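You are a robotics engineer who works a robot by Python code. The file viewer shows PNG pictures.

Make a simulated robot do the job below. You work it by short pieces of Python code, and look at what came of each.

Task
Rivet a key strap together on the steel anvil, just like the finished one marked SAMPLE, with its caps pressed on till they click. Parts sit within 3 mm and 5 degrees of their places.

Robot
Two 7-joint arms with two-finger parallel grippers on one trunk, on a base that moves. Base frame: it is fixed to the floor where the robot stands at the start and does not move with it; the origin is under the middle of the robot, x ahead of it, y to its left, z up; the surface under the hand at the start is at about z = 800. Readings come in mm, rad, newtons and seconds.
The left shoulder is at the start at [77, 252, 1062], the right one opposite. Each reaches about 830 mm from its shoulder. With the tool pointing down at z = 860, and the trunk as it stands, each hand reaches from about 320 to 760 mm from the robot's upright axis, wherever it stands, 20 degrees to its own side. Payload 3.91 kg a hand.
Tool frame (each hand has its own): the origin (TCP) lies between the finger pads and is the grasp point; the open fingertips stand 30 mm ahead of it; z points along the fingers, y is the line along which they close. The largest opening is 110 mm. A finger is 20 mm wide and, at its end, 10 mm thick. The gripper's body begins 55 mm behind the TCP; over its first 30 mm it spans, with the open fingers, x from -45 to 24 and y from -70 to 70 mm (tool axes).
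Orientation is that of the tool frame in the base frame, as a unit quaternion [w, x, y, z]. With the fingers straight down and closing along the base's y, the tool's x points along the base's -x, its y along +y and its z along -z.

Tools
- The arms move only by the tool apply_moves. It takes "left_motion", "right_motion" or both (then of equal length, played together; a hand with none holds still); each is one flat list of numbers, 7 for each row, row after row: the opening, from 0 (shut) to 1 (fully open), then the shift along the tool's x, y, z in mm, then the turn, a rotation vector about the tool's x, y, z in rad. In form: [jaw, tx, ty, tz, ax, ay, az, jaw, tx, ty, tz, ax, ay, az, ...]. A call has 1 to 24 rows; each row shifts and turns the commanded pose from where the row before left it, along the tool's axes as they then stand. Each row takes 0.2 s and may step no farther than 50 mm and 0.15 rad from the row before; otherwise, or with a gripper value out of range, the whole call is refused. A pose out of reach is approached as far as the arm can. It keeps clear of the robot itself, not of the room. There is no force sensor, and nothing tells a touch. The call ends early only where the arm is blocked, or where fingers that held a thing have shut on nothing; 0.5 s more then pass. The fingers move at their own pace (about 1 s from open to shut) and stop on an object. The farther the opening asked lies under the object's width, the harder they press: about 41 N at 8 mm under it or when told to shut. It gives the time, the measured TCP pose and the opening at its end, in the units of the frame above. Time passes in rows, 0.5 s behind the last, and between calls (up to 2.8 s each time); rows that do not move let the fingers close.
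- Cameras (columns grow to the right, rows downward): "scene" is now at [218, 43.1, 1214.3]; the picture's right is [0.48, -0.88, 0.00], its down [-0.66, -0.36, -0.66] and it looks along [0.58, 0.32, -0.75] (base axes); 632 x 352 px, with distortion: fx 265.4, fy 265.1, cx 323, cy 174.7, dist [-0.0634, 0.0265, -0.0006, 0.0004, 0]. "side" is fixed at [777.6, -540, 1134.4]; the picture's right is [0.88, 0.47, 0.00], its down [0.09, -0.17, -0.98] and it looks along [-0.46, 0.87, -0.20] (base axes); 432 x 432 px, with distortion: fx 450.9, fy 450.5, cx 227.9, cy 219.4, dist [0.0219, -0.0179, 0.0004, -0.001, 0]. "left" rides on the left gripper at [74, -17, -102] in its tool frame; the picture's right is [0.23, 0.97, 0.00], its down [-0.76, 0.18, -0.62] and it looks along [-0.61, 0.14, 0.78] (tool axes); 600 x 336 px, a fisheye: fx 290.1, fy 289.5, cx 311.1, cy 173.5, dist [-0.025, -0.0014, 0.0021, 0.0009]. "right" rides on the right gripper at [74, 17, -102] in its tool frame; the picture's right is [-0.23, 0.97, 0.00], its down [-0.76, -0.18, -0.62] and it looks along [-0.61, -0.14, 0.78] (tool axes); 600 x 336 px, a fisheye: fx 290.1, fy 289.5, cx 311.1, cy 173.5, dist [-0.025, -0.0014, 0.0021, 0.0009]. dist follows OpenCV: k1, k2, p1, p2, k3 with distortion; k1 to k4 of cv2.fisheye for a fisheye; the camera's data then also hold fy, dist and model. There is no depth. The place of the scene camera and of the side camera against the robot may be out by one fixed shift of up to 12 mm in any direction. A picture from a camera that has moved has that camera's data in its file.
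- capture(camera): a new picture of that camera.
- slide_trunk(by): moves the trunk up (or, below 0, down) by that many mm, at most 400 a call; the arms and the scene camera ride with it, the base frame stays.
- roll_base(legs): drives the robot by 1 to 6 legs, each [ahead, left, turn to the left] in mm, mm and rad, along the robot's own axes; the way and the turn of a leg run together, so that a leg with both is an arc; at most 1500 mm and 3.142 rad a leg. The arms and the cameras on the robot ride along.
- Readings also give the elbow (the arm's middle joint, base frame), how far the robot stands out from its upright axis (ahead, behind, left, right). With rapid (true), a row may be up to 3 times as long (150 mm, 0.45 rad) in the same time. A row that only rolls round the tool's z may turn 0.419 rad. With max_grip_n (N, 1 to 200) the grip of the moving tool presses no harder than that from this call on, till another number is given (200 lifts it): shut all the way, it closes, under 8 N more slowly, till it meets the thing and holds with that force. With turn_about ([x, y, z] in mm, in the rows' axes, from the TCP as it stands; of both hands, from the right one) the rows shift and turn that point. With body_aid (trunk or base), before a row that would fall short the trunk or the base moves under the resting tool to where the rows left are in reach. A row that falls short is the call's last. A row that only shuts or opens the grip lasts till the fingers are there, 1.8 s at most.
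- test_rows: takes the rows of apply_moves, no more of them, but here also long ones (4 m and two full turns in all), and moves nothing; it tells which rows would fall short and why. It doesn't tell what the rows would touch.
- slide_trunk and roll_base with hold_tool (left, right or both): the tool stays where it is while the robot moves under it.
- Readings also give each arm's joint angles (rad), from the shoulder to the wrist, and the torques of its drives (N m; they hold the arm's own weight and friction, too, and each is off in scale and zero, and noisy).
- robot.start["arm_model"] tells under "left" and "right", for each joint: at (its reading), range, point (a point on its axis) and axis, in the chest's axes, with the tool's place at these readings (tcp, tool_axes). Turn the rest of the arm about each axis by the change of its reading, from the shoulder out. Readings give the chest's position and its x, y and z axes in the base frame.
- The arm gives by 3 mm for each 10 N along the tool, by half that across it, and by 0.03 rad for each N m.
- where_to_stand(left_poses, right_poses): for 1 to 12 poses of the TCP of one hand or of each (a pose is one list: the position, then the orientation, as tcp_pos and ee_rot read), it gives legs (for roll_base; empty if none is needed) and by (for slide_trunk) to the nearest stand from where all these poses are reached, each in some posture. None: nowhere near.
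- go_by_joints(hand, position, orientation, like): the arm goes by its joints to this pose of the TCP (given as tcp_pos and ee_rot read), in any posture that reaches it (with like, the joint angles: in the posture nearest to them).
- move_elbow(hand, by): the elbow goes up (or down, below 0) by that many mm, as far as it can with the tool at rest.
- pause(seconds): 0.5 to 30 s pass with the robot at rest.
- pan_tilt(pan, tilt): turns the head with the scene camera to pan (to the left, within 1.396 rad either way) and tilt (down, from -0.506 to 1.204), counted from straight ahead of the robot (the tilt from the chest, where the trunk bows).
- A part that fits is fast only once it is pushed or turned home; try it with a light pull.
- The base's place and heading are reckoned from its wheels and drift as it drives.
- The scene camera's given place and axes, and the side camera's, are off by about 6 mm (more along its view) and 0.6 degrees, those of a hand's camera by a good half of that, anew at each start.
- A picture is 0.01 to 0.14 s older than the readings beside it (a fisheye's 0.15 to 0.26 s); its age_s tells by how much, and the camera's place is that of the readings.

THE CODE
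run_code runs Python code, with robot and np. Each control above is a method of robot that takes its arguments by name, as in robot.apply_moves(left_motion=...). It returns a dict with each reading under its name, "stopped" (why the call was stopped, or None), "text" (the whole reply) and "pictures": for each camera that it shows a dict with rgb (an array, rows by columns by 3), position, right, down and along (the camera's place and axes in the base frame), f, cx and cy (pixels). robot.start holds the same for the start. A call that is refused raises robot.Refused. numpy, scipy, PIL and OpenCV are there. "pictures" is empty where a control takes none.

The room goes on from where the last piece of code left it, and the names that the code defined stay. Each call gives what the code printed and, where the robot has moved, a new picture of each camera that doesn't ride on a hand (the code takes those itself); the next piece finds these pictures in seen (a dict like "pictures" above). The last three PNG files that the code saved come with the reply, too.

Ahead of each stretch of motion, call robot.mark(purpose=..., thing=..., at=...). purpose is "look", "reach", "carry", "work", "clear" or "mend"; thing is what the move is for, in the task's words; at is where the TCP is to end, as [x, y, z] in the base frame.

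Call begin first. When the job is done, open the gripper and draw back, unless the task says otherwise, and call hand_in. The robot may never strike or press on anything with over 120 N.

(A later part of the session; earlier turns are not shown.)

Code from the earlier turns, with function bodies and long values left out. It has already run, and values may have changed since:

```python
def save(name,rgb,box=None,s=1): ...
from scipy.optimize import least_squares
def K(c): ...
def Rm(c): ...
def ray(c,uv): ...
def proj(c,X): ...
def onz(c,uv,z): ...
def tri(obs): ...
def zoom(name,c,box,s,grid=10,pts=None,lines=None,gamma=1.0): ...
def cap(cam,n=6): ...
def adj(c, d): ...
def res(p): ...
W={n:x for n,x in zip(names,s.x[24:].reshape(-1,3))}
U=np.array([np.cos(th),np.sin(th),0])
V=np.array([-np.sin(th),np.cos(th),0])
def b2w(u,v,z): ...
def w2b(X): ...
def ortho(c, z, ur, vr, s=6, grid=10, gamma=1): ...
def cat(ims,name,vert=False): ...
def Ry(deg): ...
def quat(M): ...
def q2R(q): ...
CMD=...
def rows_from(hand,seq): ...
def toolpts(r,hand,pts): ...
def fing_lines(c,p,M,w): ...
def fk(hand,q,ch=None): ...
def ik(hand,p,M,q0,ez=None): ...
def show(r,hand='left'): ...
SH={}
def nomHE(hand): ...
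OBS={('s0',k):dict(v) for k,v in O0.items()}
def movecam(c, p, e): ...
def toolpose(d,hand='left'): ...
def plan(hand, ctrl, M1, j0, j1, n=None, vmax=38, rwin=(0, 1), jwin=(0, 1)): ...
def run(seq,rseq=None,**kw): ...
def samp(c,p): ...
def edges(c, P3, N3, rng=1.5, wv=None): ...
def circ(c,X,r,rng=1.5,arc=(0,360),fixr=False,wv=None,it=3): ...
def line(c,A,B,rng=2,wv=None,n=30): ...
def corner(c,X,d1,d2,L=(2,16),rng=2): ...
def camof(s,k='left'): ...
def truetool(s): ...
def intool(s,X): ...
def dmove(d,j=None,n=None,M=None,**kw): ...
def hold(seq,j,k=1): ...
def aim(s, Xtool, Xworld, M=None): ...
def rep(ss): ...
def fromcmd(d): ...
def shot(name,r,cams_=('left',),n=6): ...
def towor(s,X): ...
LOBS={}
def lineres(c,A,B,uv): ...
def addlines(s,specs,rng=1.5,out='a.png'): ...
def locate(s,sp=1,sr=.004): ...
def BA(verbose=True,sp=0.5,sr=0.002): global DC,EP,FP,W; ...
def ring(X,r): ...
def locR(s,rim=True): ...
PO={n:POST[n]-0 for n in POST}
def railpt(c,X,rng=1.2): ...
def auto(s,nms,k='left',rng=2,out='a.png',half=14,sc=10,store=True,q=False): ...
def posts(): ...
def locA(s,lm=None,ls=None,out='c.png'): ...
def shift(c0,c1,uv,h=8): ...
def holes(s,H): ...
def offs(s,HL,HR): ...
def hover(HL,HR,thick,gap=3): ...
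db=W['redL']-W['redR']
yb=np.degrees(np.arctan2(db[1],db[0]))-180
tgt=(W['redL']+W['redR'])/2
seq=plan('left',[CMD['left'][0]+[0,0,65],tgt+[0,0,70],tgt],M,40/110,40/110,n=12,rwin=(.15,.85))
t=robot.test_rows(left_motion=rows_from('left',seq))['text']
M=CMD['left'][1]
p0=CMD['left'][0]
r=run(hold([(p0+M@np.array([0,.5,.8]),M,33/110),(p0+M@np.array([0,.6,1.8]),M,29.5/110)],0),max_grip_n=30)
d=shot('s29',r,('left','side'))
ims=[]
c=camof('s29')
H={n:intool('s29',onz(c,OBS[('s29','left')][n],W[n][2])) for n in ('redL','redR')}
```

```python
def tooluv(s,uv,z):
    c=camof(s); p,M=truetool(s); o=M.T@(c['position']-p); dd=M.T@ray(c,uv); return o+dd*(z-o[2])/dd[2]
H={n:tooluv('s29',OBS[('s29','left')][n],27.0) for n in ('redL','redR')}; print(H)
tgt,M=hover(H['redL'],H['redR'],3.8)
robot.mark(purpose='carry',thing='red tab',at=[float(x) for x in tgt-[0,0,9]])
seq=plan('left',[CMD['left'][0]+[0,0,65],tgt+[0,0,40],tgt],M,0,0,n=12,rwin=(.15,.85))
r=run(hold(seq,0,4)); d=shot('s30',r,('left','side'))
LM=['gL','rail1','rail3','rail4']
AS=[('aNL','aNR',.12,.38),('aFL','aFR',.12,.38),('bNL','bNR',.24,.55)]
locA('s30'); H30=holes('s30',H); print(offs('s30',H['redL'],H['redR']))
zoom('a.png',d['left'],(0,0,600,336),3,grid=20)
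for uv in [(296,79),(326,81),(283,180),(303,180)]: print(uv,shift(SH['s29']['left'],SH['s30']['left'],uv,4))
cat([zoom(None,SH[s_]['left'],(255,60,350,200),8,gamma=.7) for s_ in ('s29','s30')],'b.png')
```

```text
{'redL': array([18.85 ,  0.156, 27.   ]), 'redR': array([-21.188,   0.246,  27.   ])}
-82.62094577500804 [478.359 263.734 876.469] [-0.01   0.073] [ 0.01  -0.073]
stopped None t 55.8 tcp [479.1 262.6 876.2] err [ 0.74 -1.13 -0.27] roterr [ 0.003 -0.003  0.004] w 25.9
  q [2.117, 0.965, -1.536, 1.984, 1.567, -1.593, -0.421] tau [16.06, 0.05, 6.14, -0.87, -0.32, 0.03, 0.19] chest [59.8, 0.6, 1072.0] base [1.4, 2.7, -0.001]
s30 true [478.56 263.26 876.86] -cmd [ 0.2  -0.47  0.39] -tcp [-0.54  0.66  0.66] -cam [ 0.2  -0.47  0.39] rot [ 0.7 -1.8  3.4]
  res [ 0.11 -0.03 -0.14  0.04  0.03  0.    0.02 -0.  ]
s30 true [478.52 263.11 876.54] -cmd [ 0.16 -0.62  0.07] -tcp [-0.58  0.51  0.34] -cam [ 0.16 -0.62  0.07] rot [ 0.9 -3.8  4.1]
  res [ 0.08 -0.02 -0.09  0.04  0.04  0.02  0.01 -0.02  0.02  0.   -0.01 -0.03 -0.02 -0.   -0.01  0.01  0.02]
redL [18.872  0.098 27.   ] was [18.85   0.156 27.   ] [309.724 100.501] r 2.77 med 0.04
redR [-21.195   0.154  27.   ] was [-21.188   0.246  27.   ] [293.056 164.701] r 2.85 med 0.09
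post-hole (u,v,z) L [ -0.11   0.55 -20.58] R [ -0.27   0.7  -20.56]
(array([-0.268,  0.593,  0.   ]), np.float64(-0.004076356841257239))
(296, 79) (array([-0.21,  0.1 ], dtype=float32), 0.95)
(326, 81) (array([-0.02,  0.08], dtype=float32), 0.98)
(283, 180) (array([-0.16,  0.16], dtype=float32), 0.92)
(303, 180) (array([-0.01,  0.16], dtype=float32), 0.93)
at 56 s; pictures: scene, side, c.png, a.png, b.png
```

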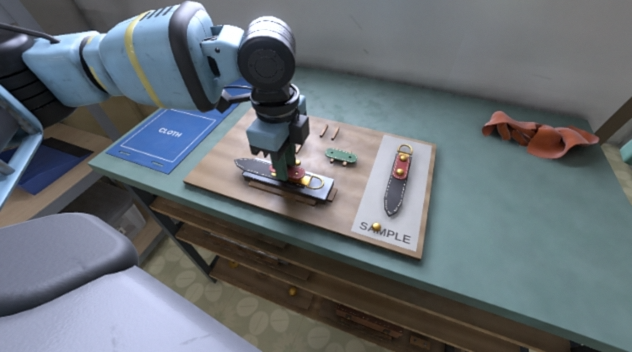

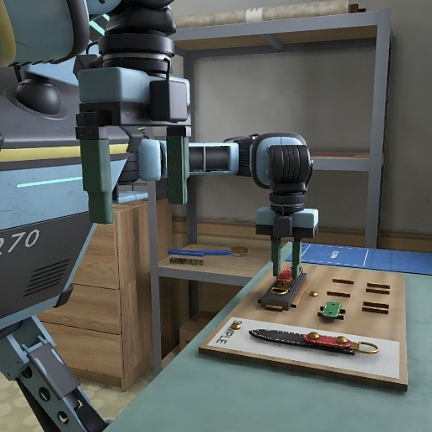

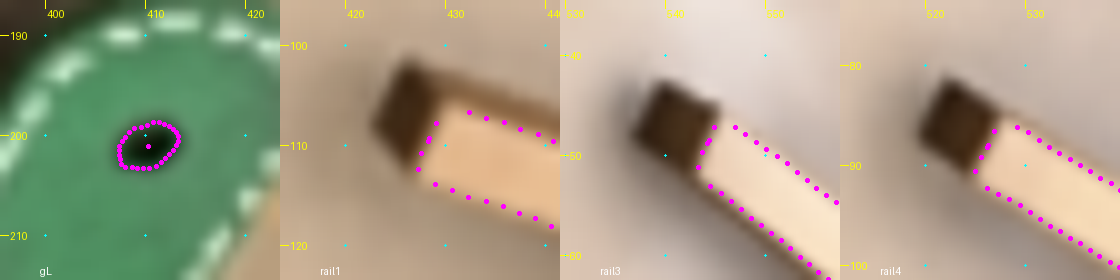

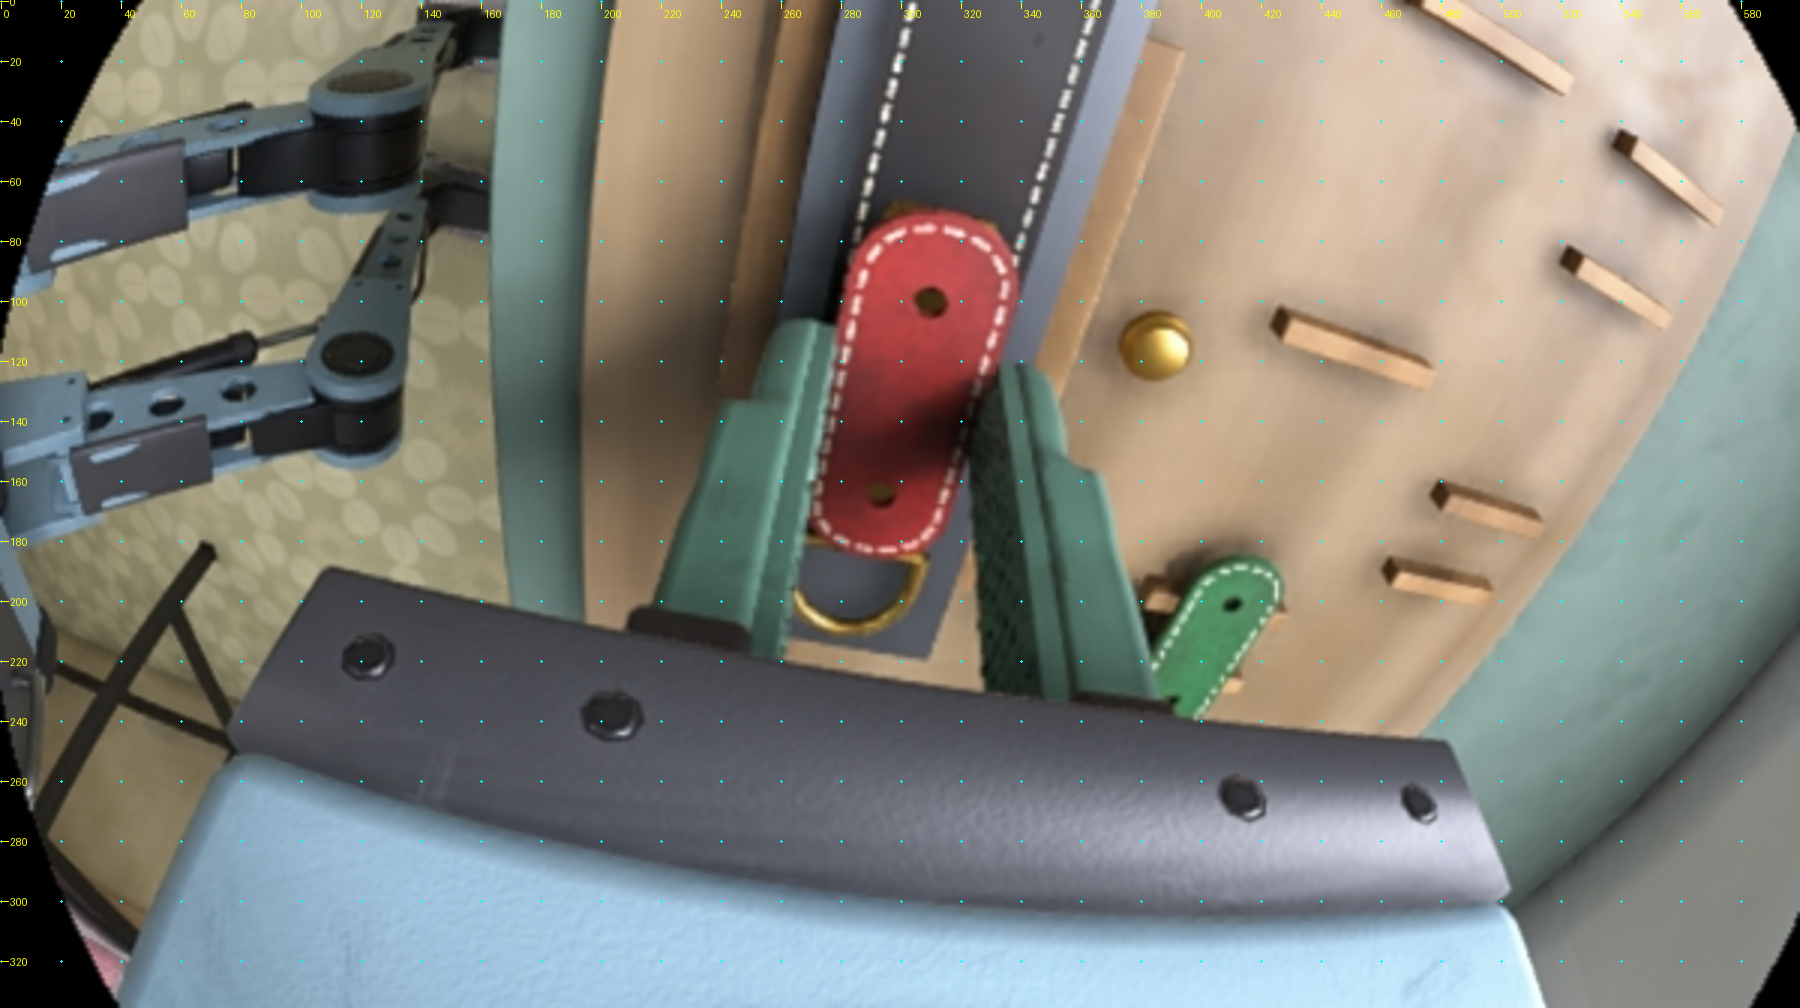

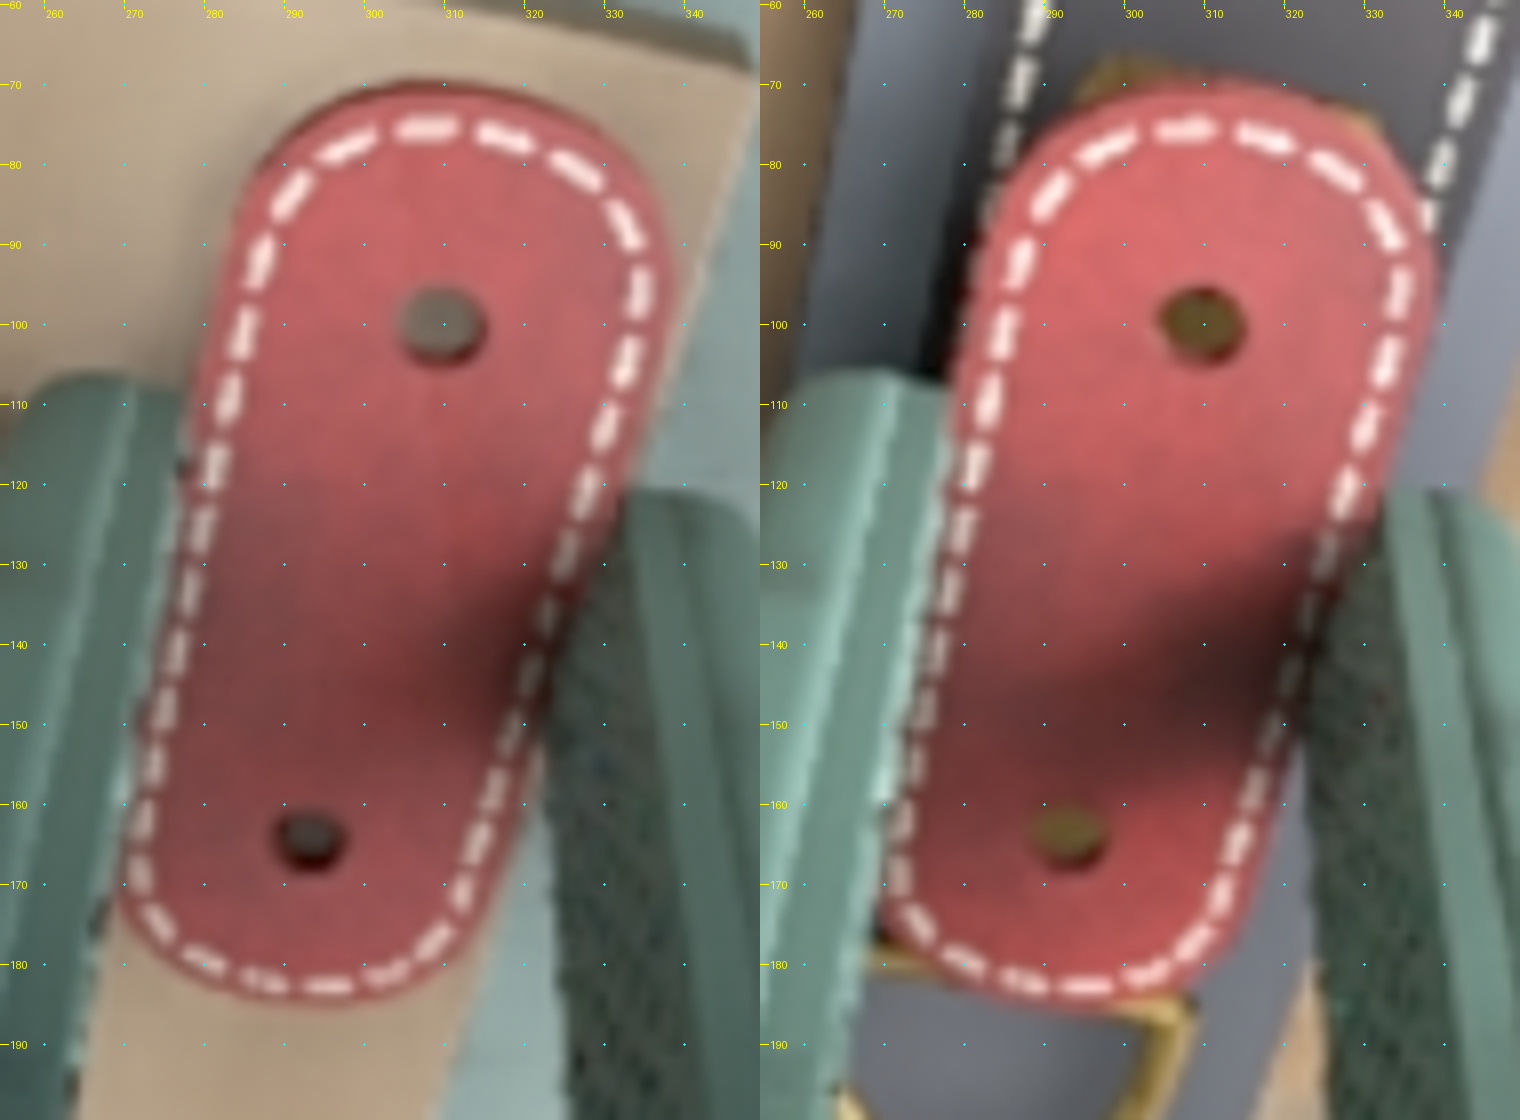

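```python
H=H30
M=CMD['left'][1]; p0=CMD['left'][0]-0.1*U+0.45*V
r=run(hold([(p0+[0,0,-z],M,0) for z in (1,2.8,4.8,6.6)],0,3)); d=shot('s31',r,('left','side'))
locA('s31',out=None); print(offs('s31',H['redL'],H['redR']))
for uv in [(296,79),(326,81),(283,180),(303,180)]: print(uv,shift(SH['s30']['left'],SH['s31']['left'],uv,4))
cat([zoom(None,SH[s_]['left'],(255,60,350,200),8,gamma=.7) for s_ in ('s30','s31')],'b.png')
```

```text
stopped None t 57.3 tcp [479.7 263.4 869.4] err [ 1.5  -0.77 -0.47] roterr [ 0.003 -0.003  0.004] w 25.9
  q [2.105, 0.965, -1.539, 1.983, 1.555, -1.583, -0.421] tau [16.82, 0.14, 6.43, -0.53, -0.29, 0.05, 0.2] chest [59.8, 0.6, 1072.0] base [1.4, 2.7, -0.001]
s31 true [478.57 263.43 870.38] -cmd [ 0.36 -0.74  0.51] -tcp [-1.13  0.03  0.98] -cam [ 0.36 -0.74  0.51] rot [ 0.1 -0.5  3. ]
  res [ 0.04 -0.03 -0.05  0.09  0.02 -0.01  0.   -0.03]
s31 true [478.53 263.18 869.89] -cmd [ 0.32 -0.99  0.02] -tcp [-1.17 -0.22  0.49] -cam [ 0.32 -0.99  0.02] rot [ 0.7 -3.8  4.3]
  res [-0.02 -0.01  0.08  0.1   0.    0.01  0.01 -0.04  0.02  0.01  0.01 -0.02 -0.04 -0.06 -0.04  0.02  0.07]
post-hole (u,v,z) L [ -0.06   0.47 -13.92] R [ -0.2    0.64 -13.91]
(array([-0.199,  0.536,  0.   ]), np.float64(-0.0034795197862349603))
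(296, 79) (array([-0.,  0.], dtype=float32), 1.0)
(326, 81) (array([ 0.01, -0.01], dtype=float32), 1.0)
(283, 180) (array([-0.01,  0.03], dtype=float32), 0.99)
(303, 180) (array([0.03, 0.08], dtype=float32), 0.99)
at 57 s; pictures: scene, side, b.png
```

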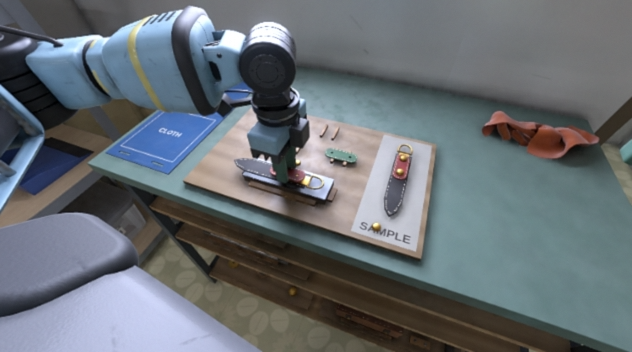

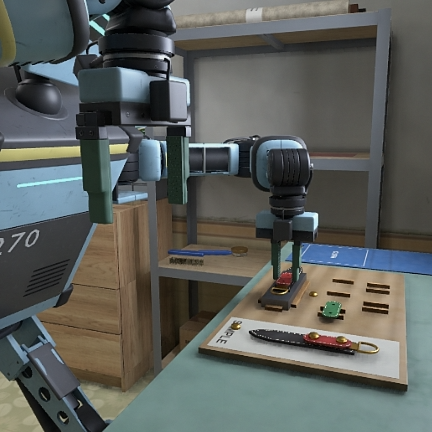

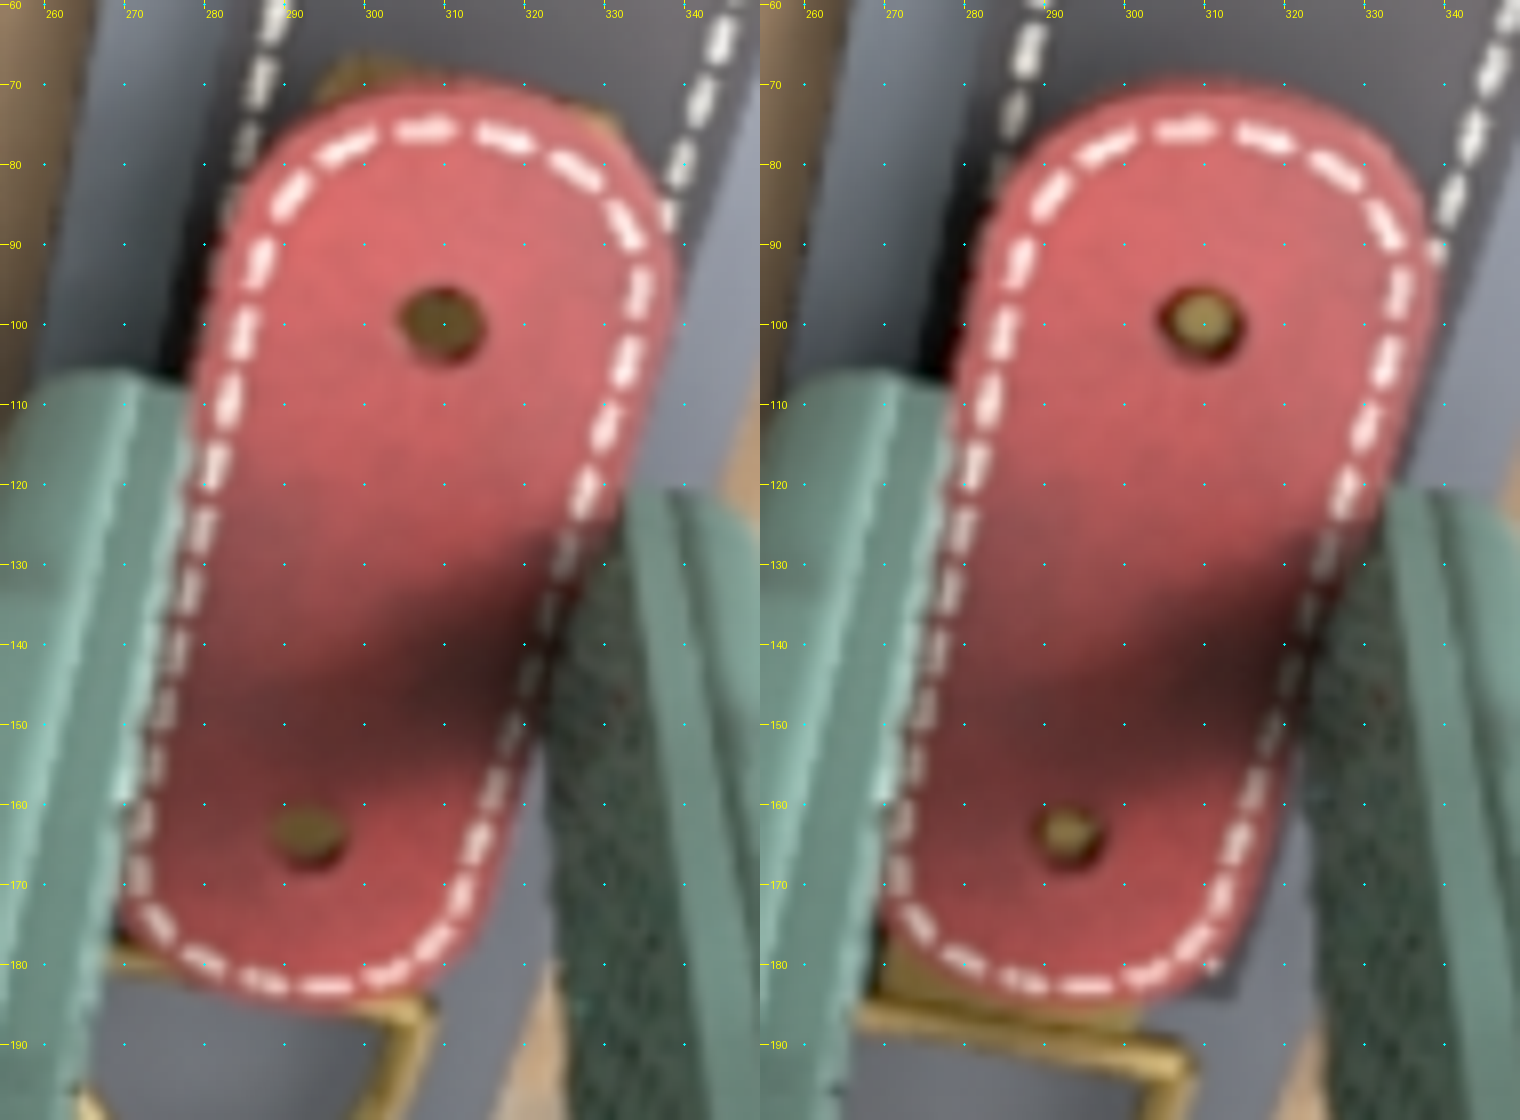

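```python
M=CMD['left'][1]; p0=CMD['left'][0]+0.2*V
r=run(hold([(p0+[0,0,-z],M,0) for z in (1.5,3,3.8)],0,3)); d=shot('s32',r,('left',))
locA('s32',out=None); print(offs('s32',H['redL'],H['redR']))
for uv in [(296,79),(326,81),(283,180),(303,180)]: print(uv,shift(SH['s30']['left'],SH['s32']['left'],uv,4))
if towor('s32',H['redL'])[2]-W['recL'][2]<12:
    robot.mark(purpose='clear',thing='red tab',at=[float(x) for x in CMD['left'][0]])
    r=run(hold([],34/110)); d=shot('s33',r,('left','side','scene')); locA('s33',out=None)
    pl,pr=posts(); c=camof('s33')
    for uv in [(296,79),(326,81),(283,180),(303,180)]: print(uv,shift(SH['s32']['left'],SH['s33']['left'],uv,4))
    cat([zoom(None,c,(255,60,350,200),8,gamma=.7),zoom(None,c,(255,60,350,200),8,gamma=.7,lines=[proj(c,ring(p+[0,0,h],rr)) for p in (pl,pr) for h,rr in ((13.5,1.5),)])],'b.png')
    zoom('c.png',d['side'],(250,255,390,360),10,gamma=.7)
ims=[]
for s_,n in (('s14','cap1'),('s7','cap1'),('s22','cap1'),('s15','cap1'),('s8','cap2'),('s4','cap2'),('s22','cap2'),('s8','scN')):
    c=camof(s_); u,v=proj(c,W[n]).round().astype(int); ims.append(zoom(None,c,(u-20,v-20,u+20,v+20),11,gamma=.8))
cat([cat(ims[:4],None),cat(ims[4:],None)],'a.png',True)
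```

```text
stopped None t 58.6 tcp [479.8 264.1 866.4] err [ 1.62 -0.27  0.33] roterr [ 0.003 -0.003  0.004] w 25.9
  q [2.096, 0.969, -1.543, 1.984, 1.546, -1.576, -0.422] tau [16.43, -0.37, 6.3, -0.28, -0.3, 0.06, 0.19] chest [59.8, 0.6, 1072.0] base [1.4, 2.7, -0.001]
s32 true [478.22 264.17 866.06] -cmd [ 0.04 -0.2  -0.01] -tcp [-1.58  0.07 -0.34] -cam [ 0.04 -0.2  -0.01] rot [ 1.2 -0.7  3.2]
  res [ 0.07 -0.04 -0.11  0.04  0.01  0.    0.04  0.  ]
s32 true [478.29 263.87 865.53] -cmd [ 0.11 -0.5  -0.54] -tcp [-1.51 -0.23 -0.87] -cam [ 0.11 -0.5  -0.54] rot [ 2.  -3.7  4.7]
  res [-0.03  0.02 -0.05  0.03  0.04 -0.01  0.03 -0.04  0.04  0.01 -0.01 -0.   -0.02 -0.03 -0.06  0.03  0.1 ]
post-hole (u,v,z) L [ 0.1  -0.28 -9.59] R [-0.06 -0.11 -9.53]
(array([ 0.043, -0.189,  0.   ]), np.float64(-0.003908657949702899))
(296, 79) (array([0.  , 0.02], dtype=float32), 1.0)
(326, 81) (array([ 0., -0.], dtype=float32), 1.0)
(283, 180) (array([-0.01, -0.05], dtype=float32), 1.0)
(303, 180) (array([-0.03,  0.02], dtype=float32), 0.99)
stopped None t 59.2 tcp [479.8 264.1 866.4] err [ 1.62 -0.27  0.33] roterr [ 0.003 -0.003  0.004] w 34.1
  q [2.096, 0.969, -1.543, 1.984, 1.546, -1.576, -0.422] tau [16.09, 0.14, 6.25, -0.16, -0.28, 0.04, 0.16] chest [59.8, 0.6, 1072.0] base [1.4, 2.7, -0.001]
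s33 true [478.26 264.07 866.03] -cmd [ 0.08 -0.3  -0.04] -tcp [-1.54 -0.03 -0.37] -cam [ 0.08 -0.3  -0.04] rot [ 1.6 -0.7  3.2]
  res [ 0.08 -0.06 -0.12  0.05  0.01  0.01  0.04 -0.01]
s33 true [478.31 263.78 865.53] -cmd [ 0.13 -0.59 -0.53] -tcp [-1.49 -0.32 -0.87] -cam [ 0.13 -0.59 -0.53] rot [ 2.5 -3.5  4.6]
  res [-0.01  0.   -0.05  0.03  0.03  0.01  0.03 -0.04  0.04  0.   -0.03  0.   -0.02 -0.03 -0.06  0.03  0.1 ]
(296, 79) (array([-0.16, -0.05], dtype=float32), 0.99)
(326, 81) (array([-0.58, -0.27], dtype=float32), 0.98)
(283, 180) (array([ 0.11, -0.09], dtype=float32), 0.98)
(303, 180) (array([ 0.38, -0.38], dtype=float32), 0.9)
at 59 s; pictures: scene, side, b.png, c.png, a.png
```

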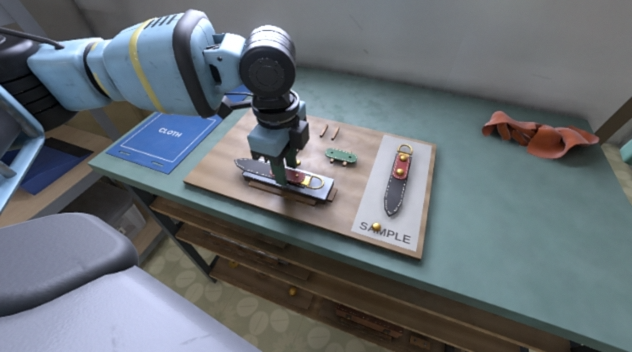

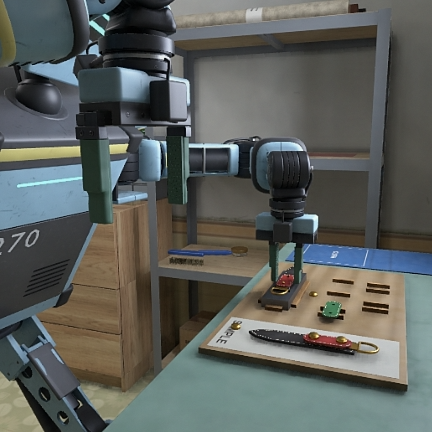

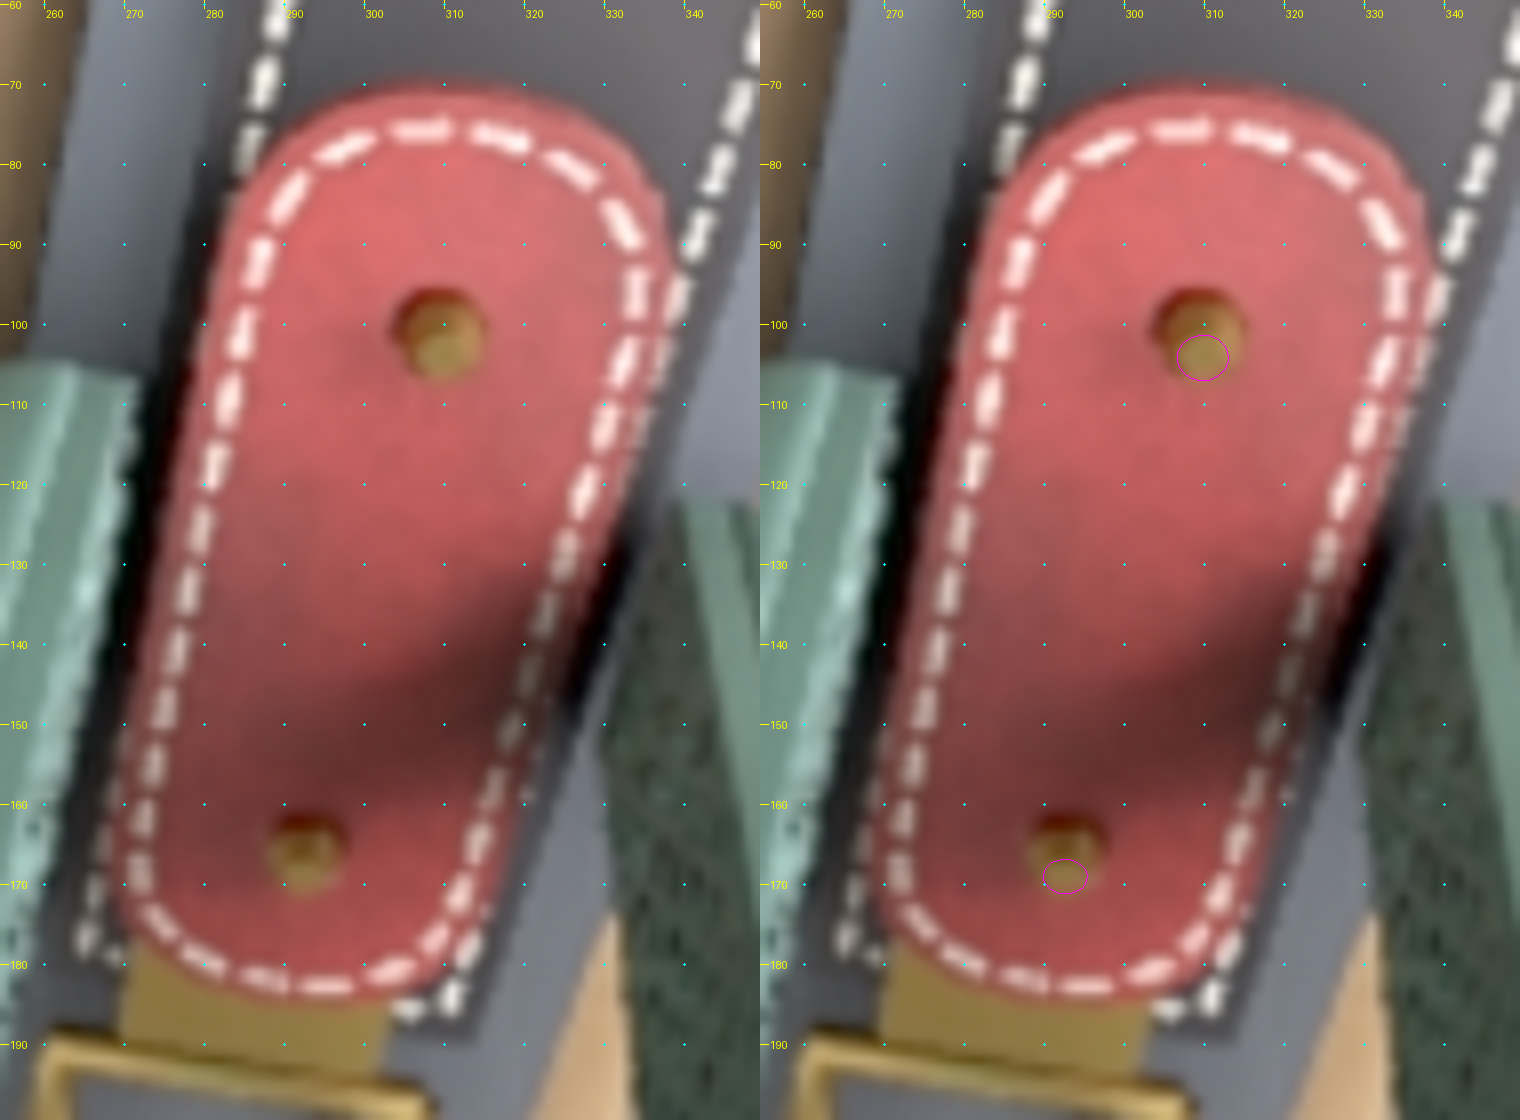

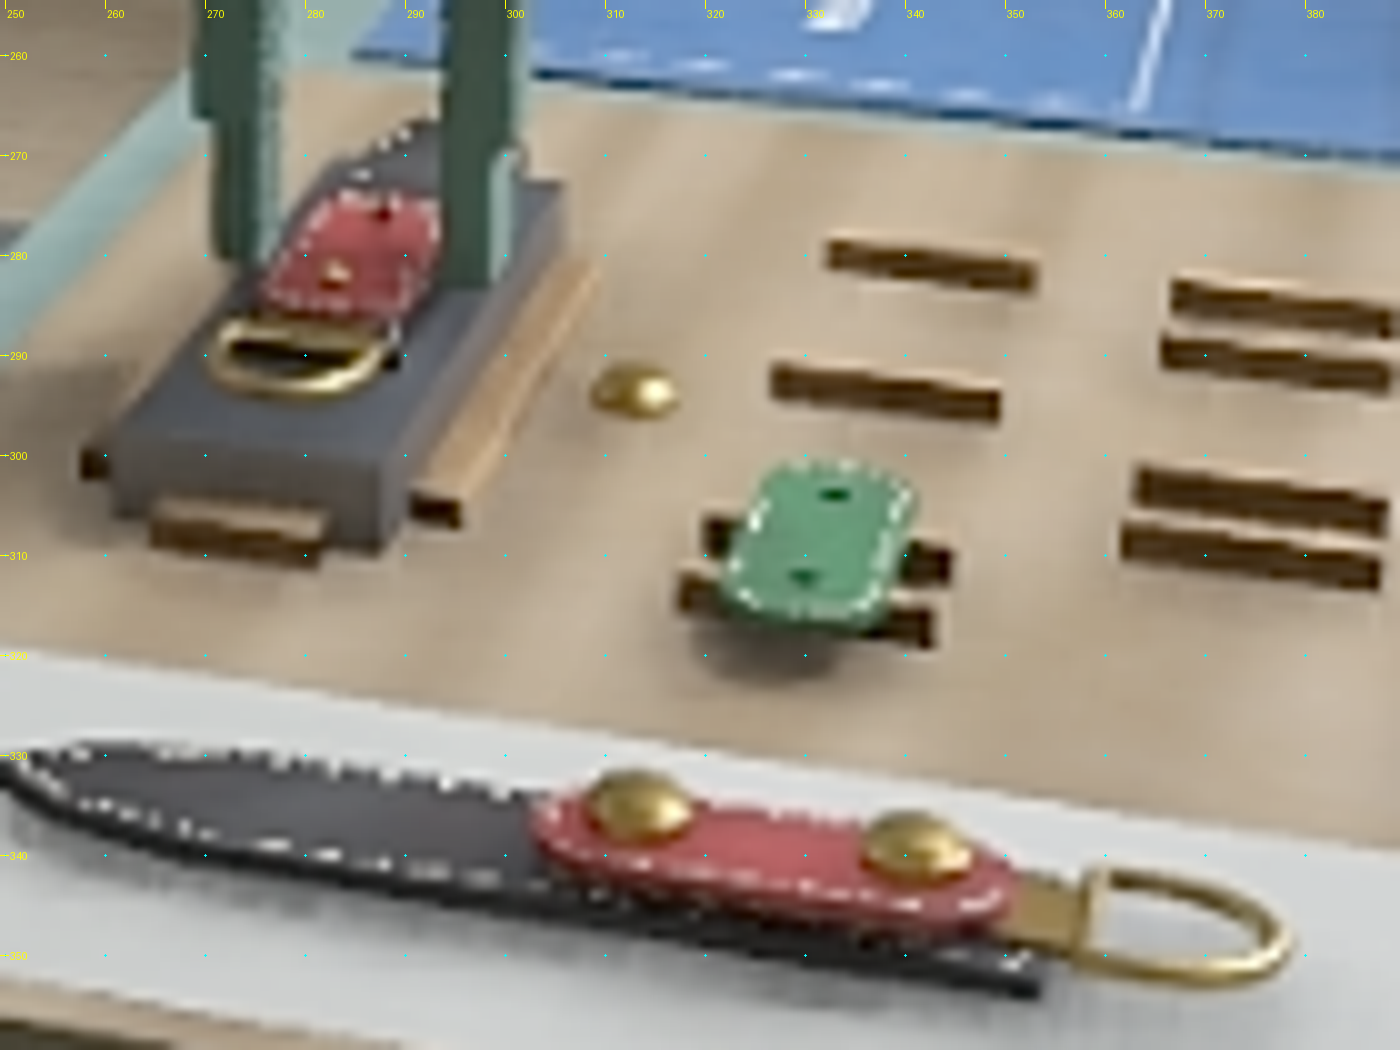

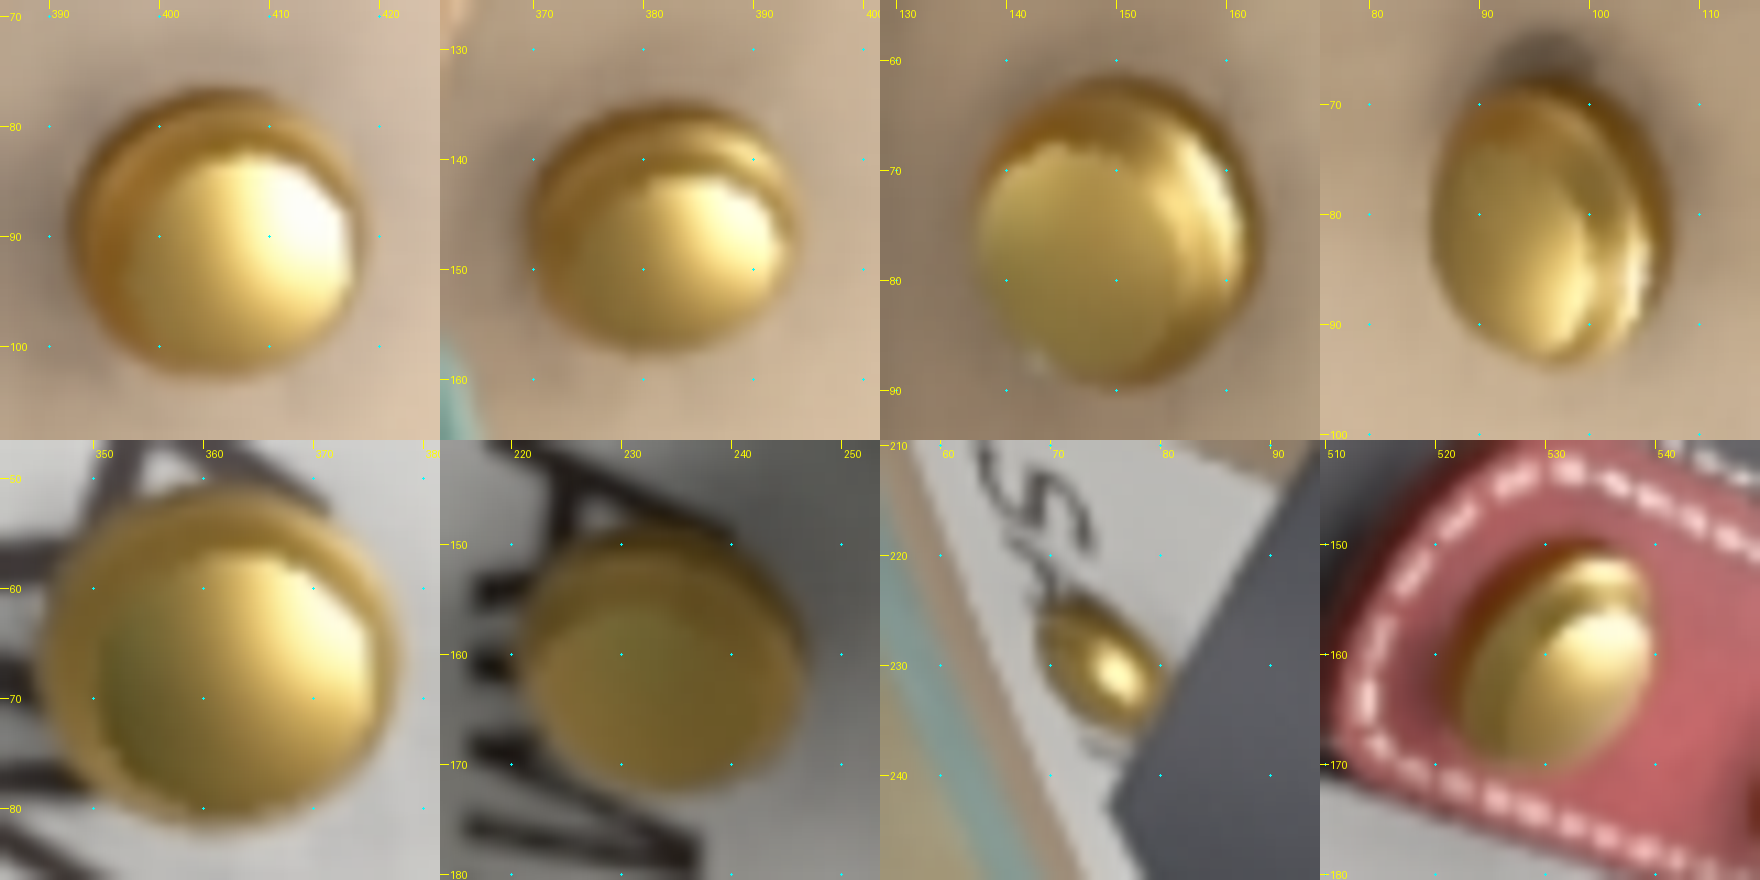

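```python
for s_ in ('s25','s26','s31','s32','s29'): OBS.pop((s_,'left'),None)
LOBS['s28']=LOBS['s28'][:1]
OBS[('s0','left')]['bFL']=(294.2,212.5)
BA(); rep(['s33'])
def cap_sil(c,X,prof):
    pts=np.vstack([ring(np.array([X[0],X[1],X[2]+z]),r_) for r_,z in prof]); return proj(c,pts)
def support(c,X,prof,N): return (cap_sil(c,X,prof)@N.T).max(0)
def sil_meas(c,X,prof,angs,rng=1.8):
    N=np.c_[np.cos(angs),np.sin(angs)]; p=cap_sil(c,X,prof); k=(p@N.T).argmax(0); b=p[k]
    t=np.linspace(-rng,rng,37); I=samp(c,b[:,None]+t[None,:,None]*N[:,None]); g=np.linalg.norm(np.gradient(I,axis=1),axis=2); kk=g[:,1:-1].argmax(1)+1
    ok=(kk>1)&(kk<35); return (b+t[kk][:,None]*N)[ok],N[ok]
mk=lambda q:[(q[0],0),(q[0],q[1]),(6.4,q[2]),(3.5,q[2]+.7*(q[3]-q[2])),(0.01,q[3])]
views=[('s14',0),('s7',0),('s22',0),('s15',0),('s10',0),('s33',0),('s1',0),('s24',0),('s8',1),('s3',1)]
q=np.r_[W['cap1'][:2],W['cap2'][:2],811.5,8.1,3,5,6]
for it in range(4):
    Xs=lambda q,i:np.array([q[2*i],q[2*i+1],q[4]])
    ms=[sil_meas(camof(s_),Xs(q,i),mk(q[5:]),np.radians(np.arange(0,360,8)),2.2 if it==0 else 1.2) for s_,i in views]; cs=[camof(s_) for s_,i in views]
    s=least_squares(lambda q:np.concatenate([support(c,Xs(q,i),mk(q[5:]),N)-(E*N).sum(1) for c,(s_,i),(E,N) in zip(cs,views,ms)]+[[(q[8]-q[7]-1)*.3]]),q,loss='cauchy',f_scale=.25); q=s.x
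print(q,np.median(np.abs(s.fun)),W['cap1'],W['cap2'],W['bNL'],W['pNL'])
CAPP=mk(q[5:]); CAP=[Xs(q,0),Xs(q,1)]
ims=[]
for c,(s_,i),(E,N) in zip(cs,views,ms):
    u,v=proj(c,Xs(q,i)+[0,0,3]).round().astype(int); ims.append(zoom(None,c,(u-20,v-20,u+20,v+20),9,pts=E))
cat([cat(ims[:5],None),cat(ims[5:],None)],'a.png',True)
c=camof('s33'); 
for n,p in zip(('recL','recR'),posts()):
    X,r_,E,m=circ(c,p+[0,0,13.5],1.6,.7,wv=(0,-1,0),arc=(200,340),fixr=True); print(n,X-p,m)
cat([ortho(camof(s_),819,(15,90),(-30,40),9) for s_ in ('s14','s22')],'b.png'); print(w2b(CAP[0]),w2b(CAP[1]))
```

```text
('s0', 'scene') rms 0.2 {'aFR': [0.2, -0.6], 'scF': [-0.1, 0.6]}
('s0', 'side') rms 0.21 {'bNL': [0.6, -0.1]}
('s0', 'left') rms 0.2 {'aNL': [-0.1, 0.5]}
('s0', 'right') rms 0.22 {'bNR': [-0.2, -0.7]}
left [ 3.35  -0.855  0.154 -0.003  0.012 -0.001] F [-0.183  0.829 -0.015]
s33 true [478.4  264.08 865.68] -cmd [ 0.22 -0.29 -0.39] -tcp [-1.4  -0.02 -0.72] -cam [ 0.22 -0.29 -0.39] rot [ 0.9 -2.3  2.7]
[531.376 275.451 462.596  75.144 811.688   7.892   3.096   5.357   6.357] 0.19961498456974525 [531.103 276.056 814.246] [462.907  75.362 814.105] [383.75  457.695 810.788] [436.851 111.342 811.413]
recL [-0.063  0.499 13.5  ] 0.04275867923254373
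recR [ 0.027  0.097 13.5  ] 0.08162715138197763
[ 53.944   5.487 811.688] [ -40.228 -184.211  811.688]
at 59 s; pictures: a.png, b.png
```

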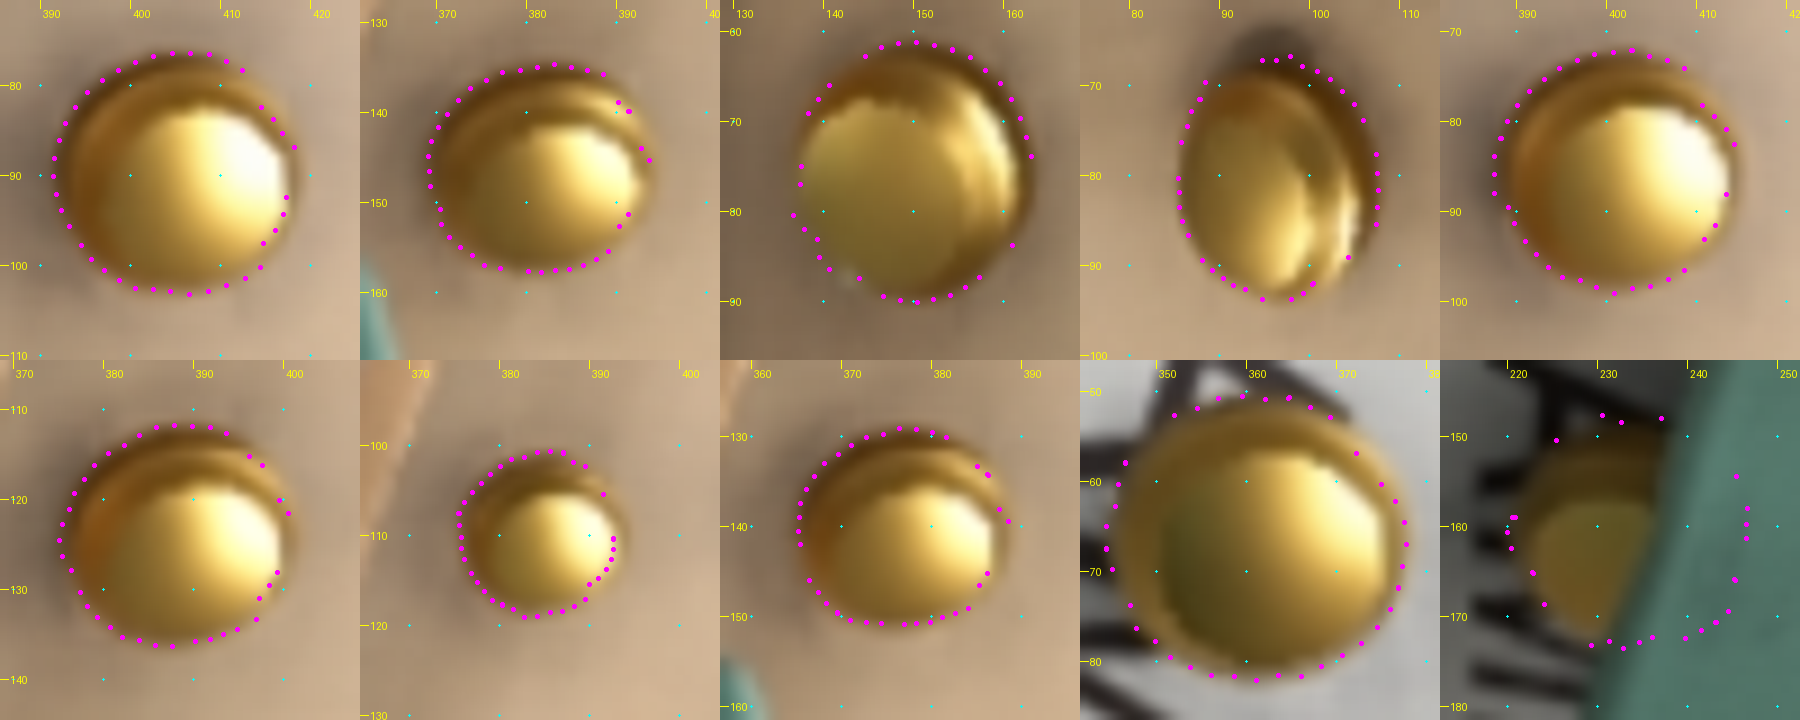

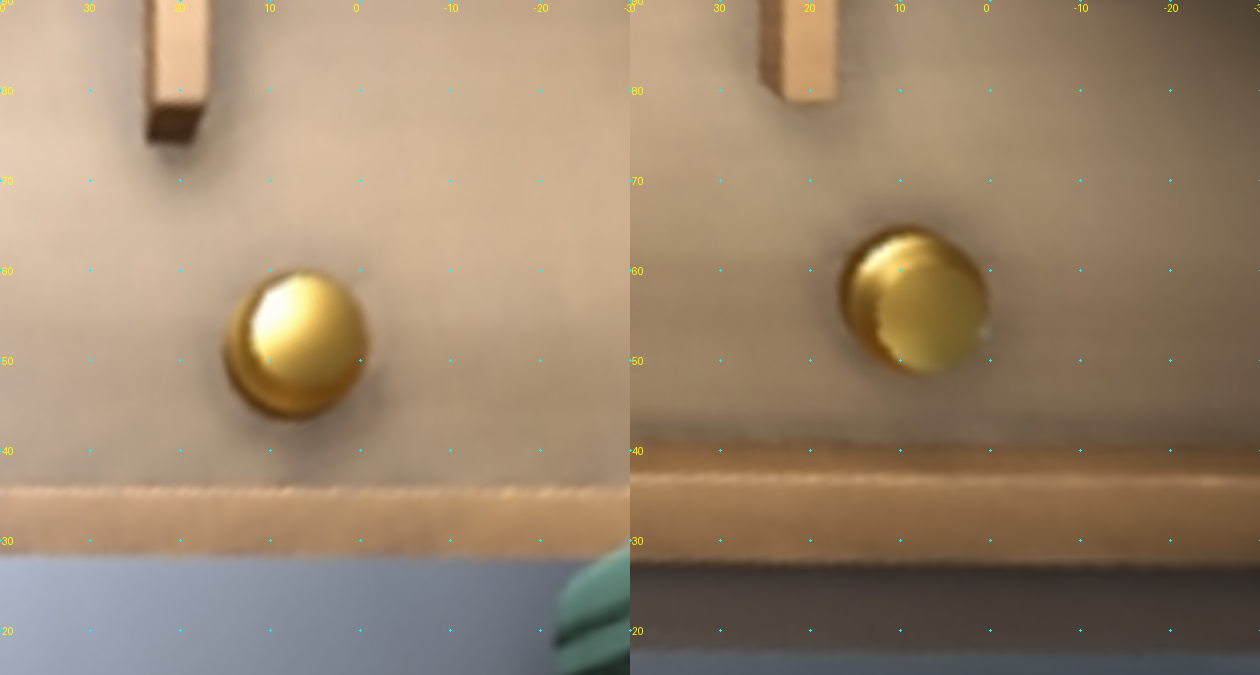

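```python
M=Ry(7.45); tgt=np.r_[CAP[0][:2],843.3]
robot.mark(purpose='reach',thing='first rivet cap',at=[float(x) for x in tgt])
seq=plan('left',[CMD['left'][0]+[0,0,42],tgt+[0,0,70],tgt],M,34/110,27/110,rwin=(.1,.86),jwin=(.15,.5)); print(len(seq))
print([ (w2b(q[0]).round().tolist(),round(np.degrees(np.arctan2(-q[1][1,0],-q[1][0,0])))) for q in seq])
r=run(hold(seq,27/110,3)); d=shot('s34',r,('left','side'))
zoom('a.png',d['left'],(0,0,600,336),3,grid=20)
auto('s34',['aFL','aFR','gL','gR','rail2','rail3'],rng=2,out='c.png'); locate('s34')
zoom('b.png',d['left'],(265,95,345,160),14,gamma=.8); print(intool('s34',CAP[0]))
```

```text
17
[([-0.0, 1.0, 868.0], -83), ([0.0, 1.0, 873.0], -83), ([2.0, 2.0, 881.0], -79), ([6.0, 2.0, 887.0], -71), ([11.0, 2.0, 893.0], -62), ([18.0, 3.0, 896.0], -54), ([26.0, 3.0, 897.0], -46), ([33.0, 4.0, 895.0], -38), ([39.0, 4.0, 890.0], -29), ([44.0, 5.0, 884.0], -21), ([48.0, 5.0, 877.0], -13), ([51.0, 5.0, 870.0], -5), ([52.0, 5.0, 863.0], 3), ([53.0, 5.0, 855.0], 7), ([54.0, 5.0, 848.0], 7), ([54.0, 5.0, 845.0], 7), ([54.0, 5.0, 843.0], 7)]
stopped None t 63.3 tcp [530.2 275.5 843.8] err [-1.18  0.05  0.5 ] roterr [ 0.002 -0.002  0.   ] w 27.1
  q [2.08, 0.887, -1.583, 1.758, 1.525, -1.525, 1.002] tau [17.98, 0.39, 6.46, -0.4, -0.26, 0.09, 0.21] chest [59.7, 0.6, 1072.4] base [1.4, 2.7, -0.001]
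s34 aFL [464.09 134.06] d [-0.05 -0.02] 
s34 aFR [124.78  63.76] d [ 0.21 -0.42] 
s34 gL [185.53 184.52] d [-0.32 -0.35] r 2.66 med 0.06
s34 gR [129.82 172.77] d [-0.13 -0.18] r 2.75 med 0.10
s34 rail2 [434.43 198.26] d [-0.32 -0.68] w 5.49
s34 rail3 [387.9  260.25] d [0.14 0.28] w 5.64
s34 true [531.37 275.9  843.16] -cmd [-0.    0.45 -0.14] -tcp [ 1.17  0.4  -0.64] -cam [-0.    0.45 -0.14] rot [-2.1 -2.8 -1.8]
  res [-0.15 -0.09 -0.03 -0.17  0.1   0.31  0.02  0.02  0.41  0.52 -0.24 -0.23]
[ 0.134 -0.366 31.471]
at 63 s; pictures: scene, side, a.png, c.png, b.png
```

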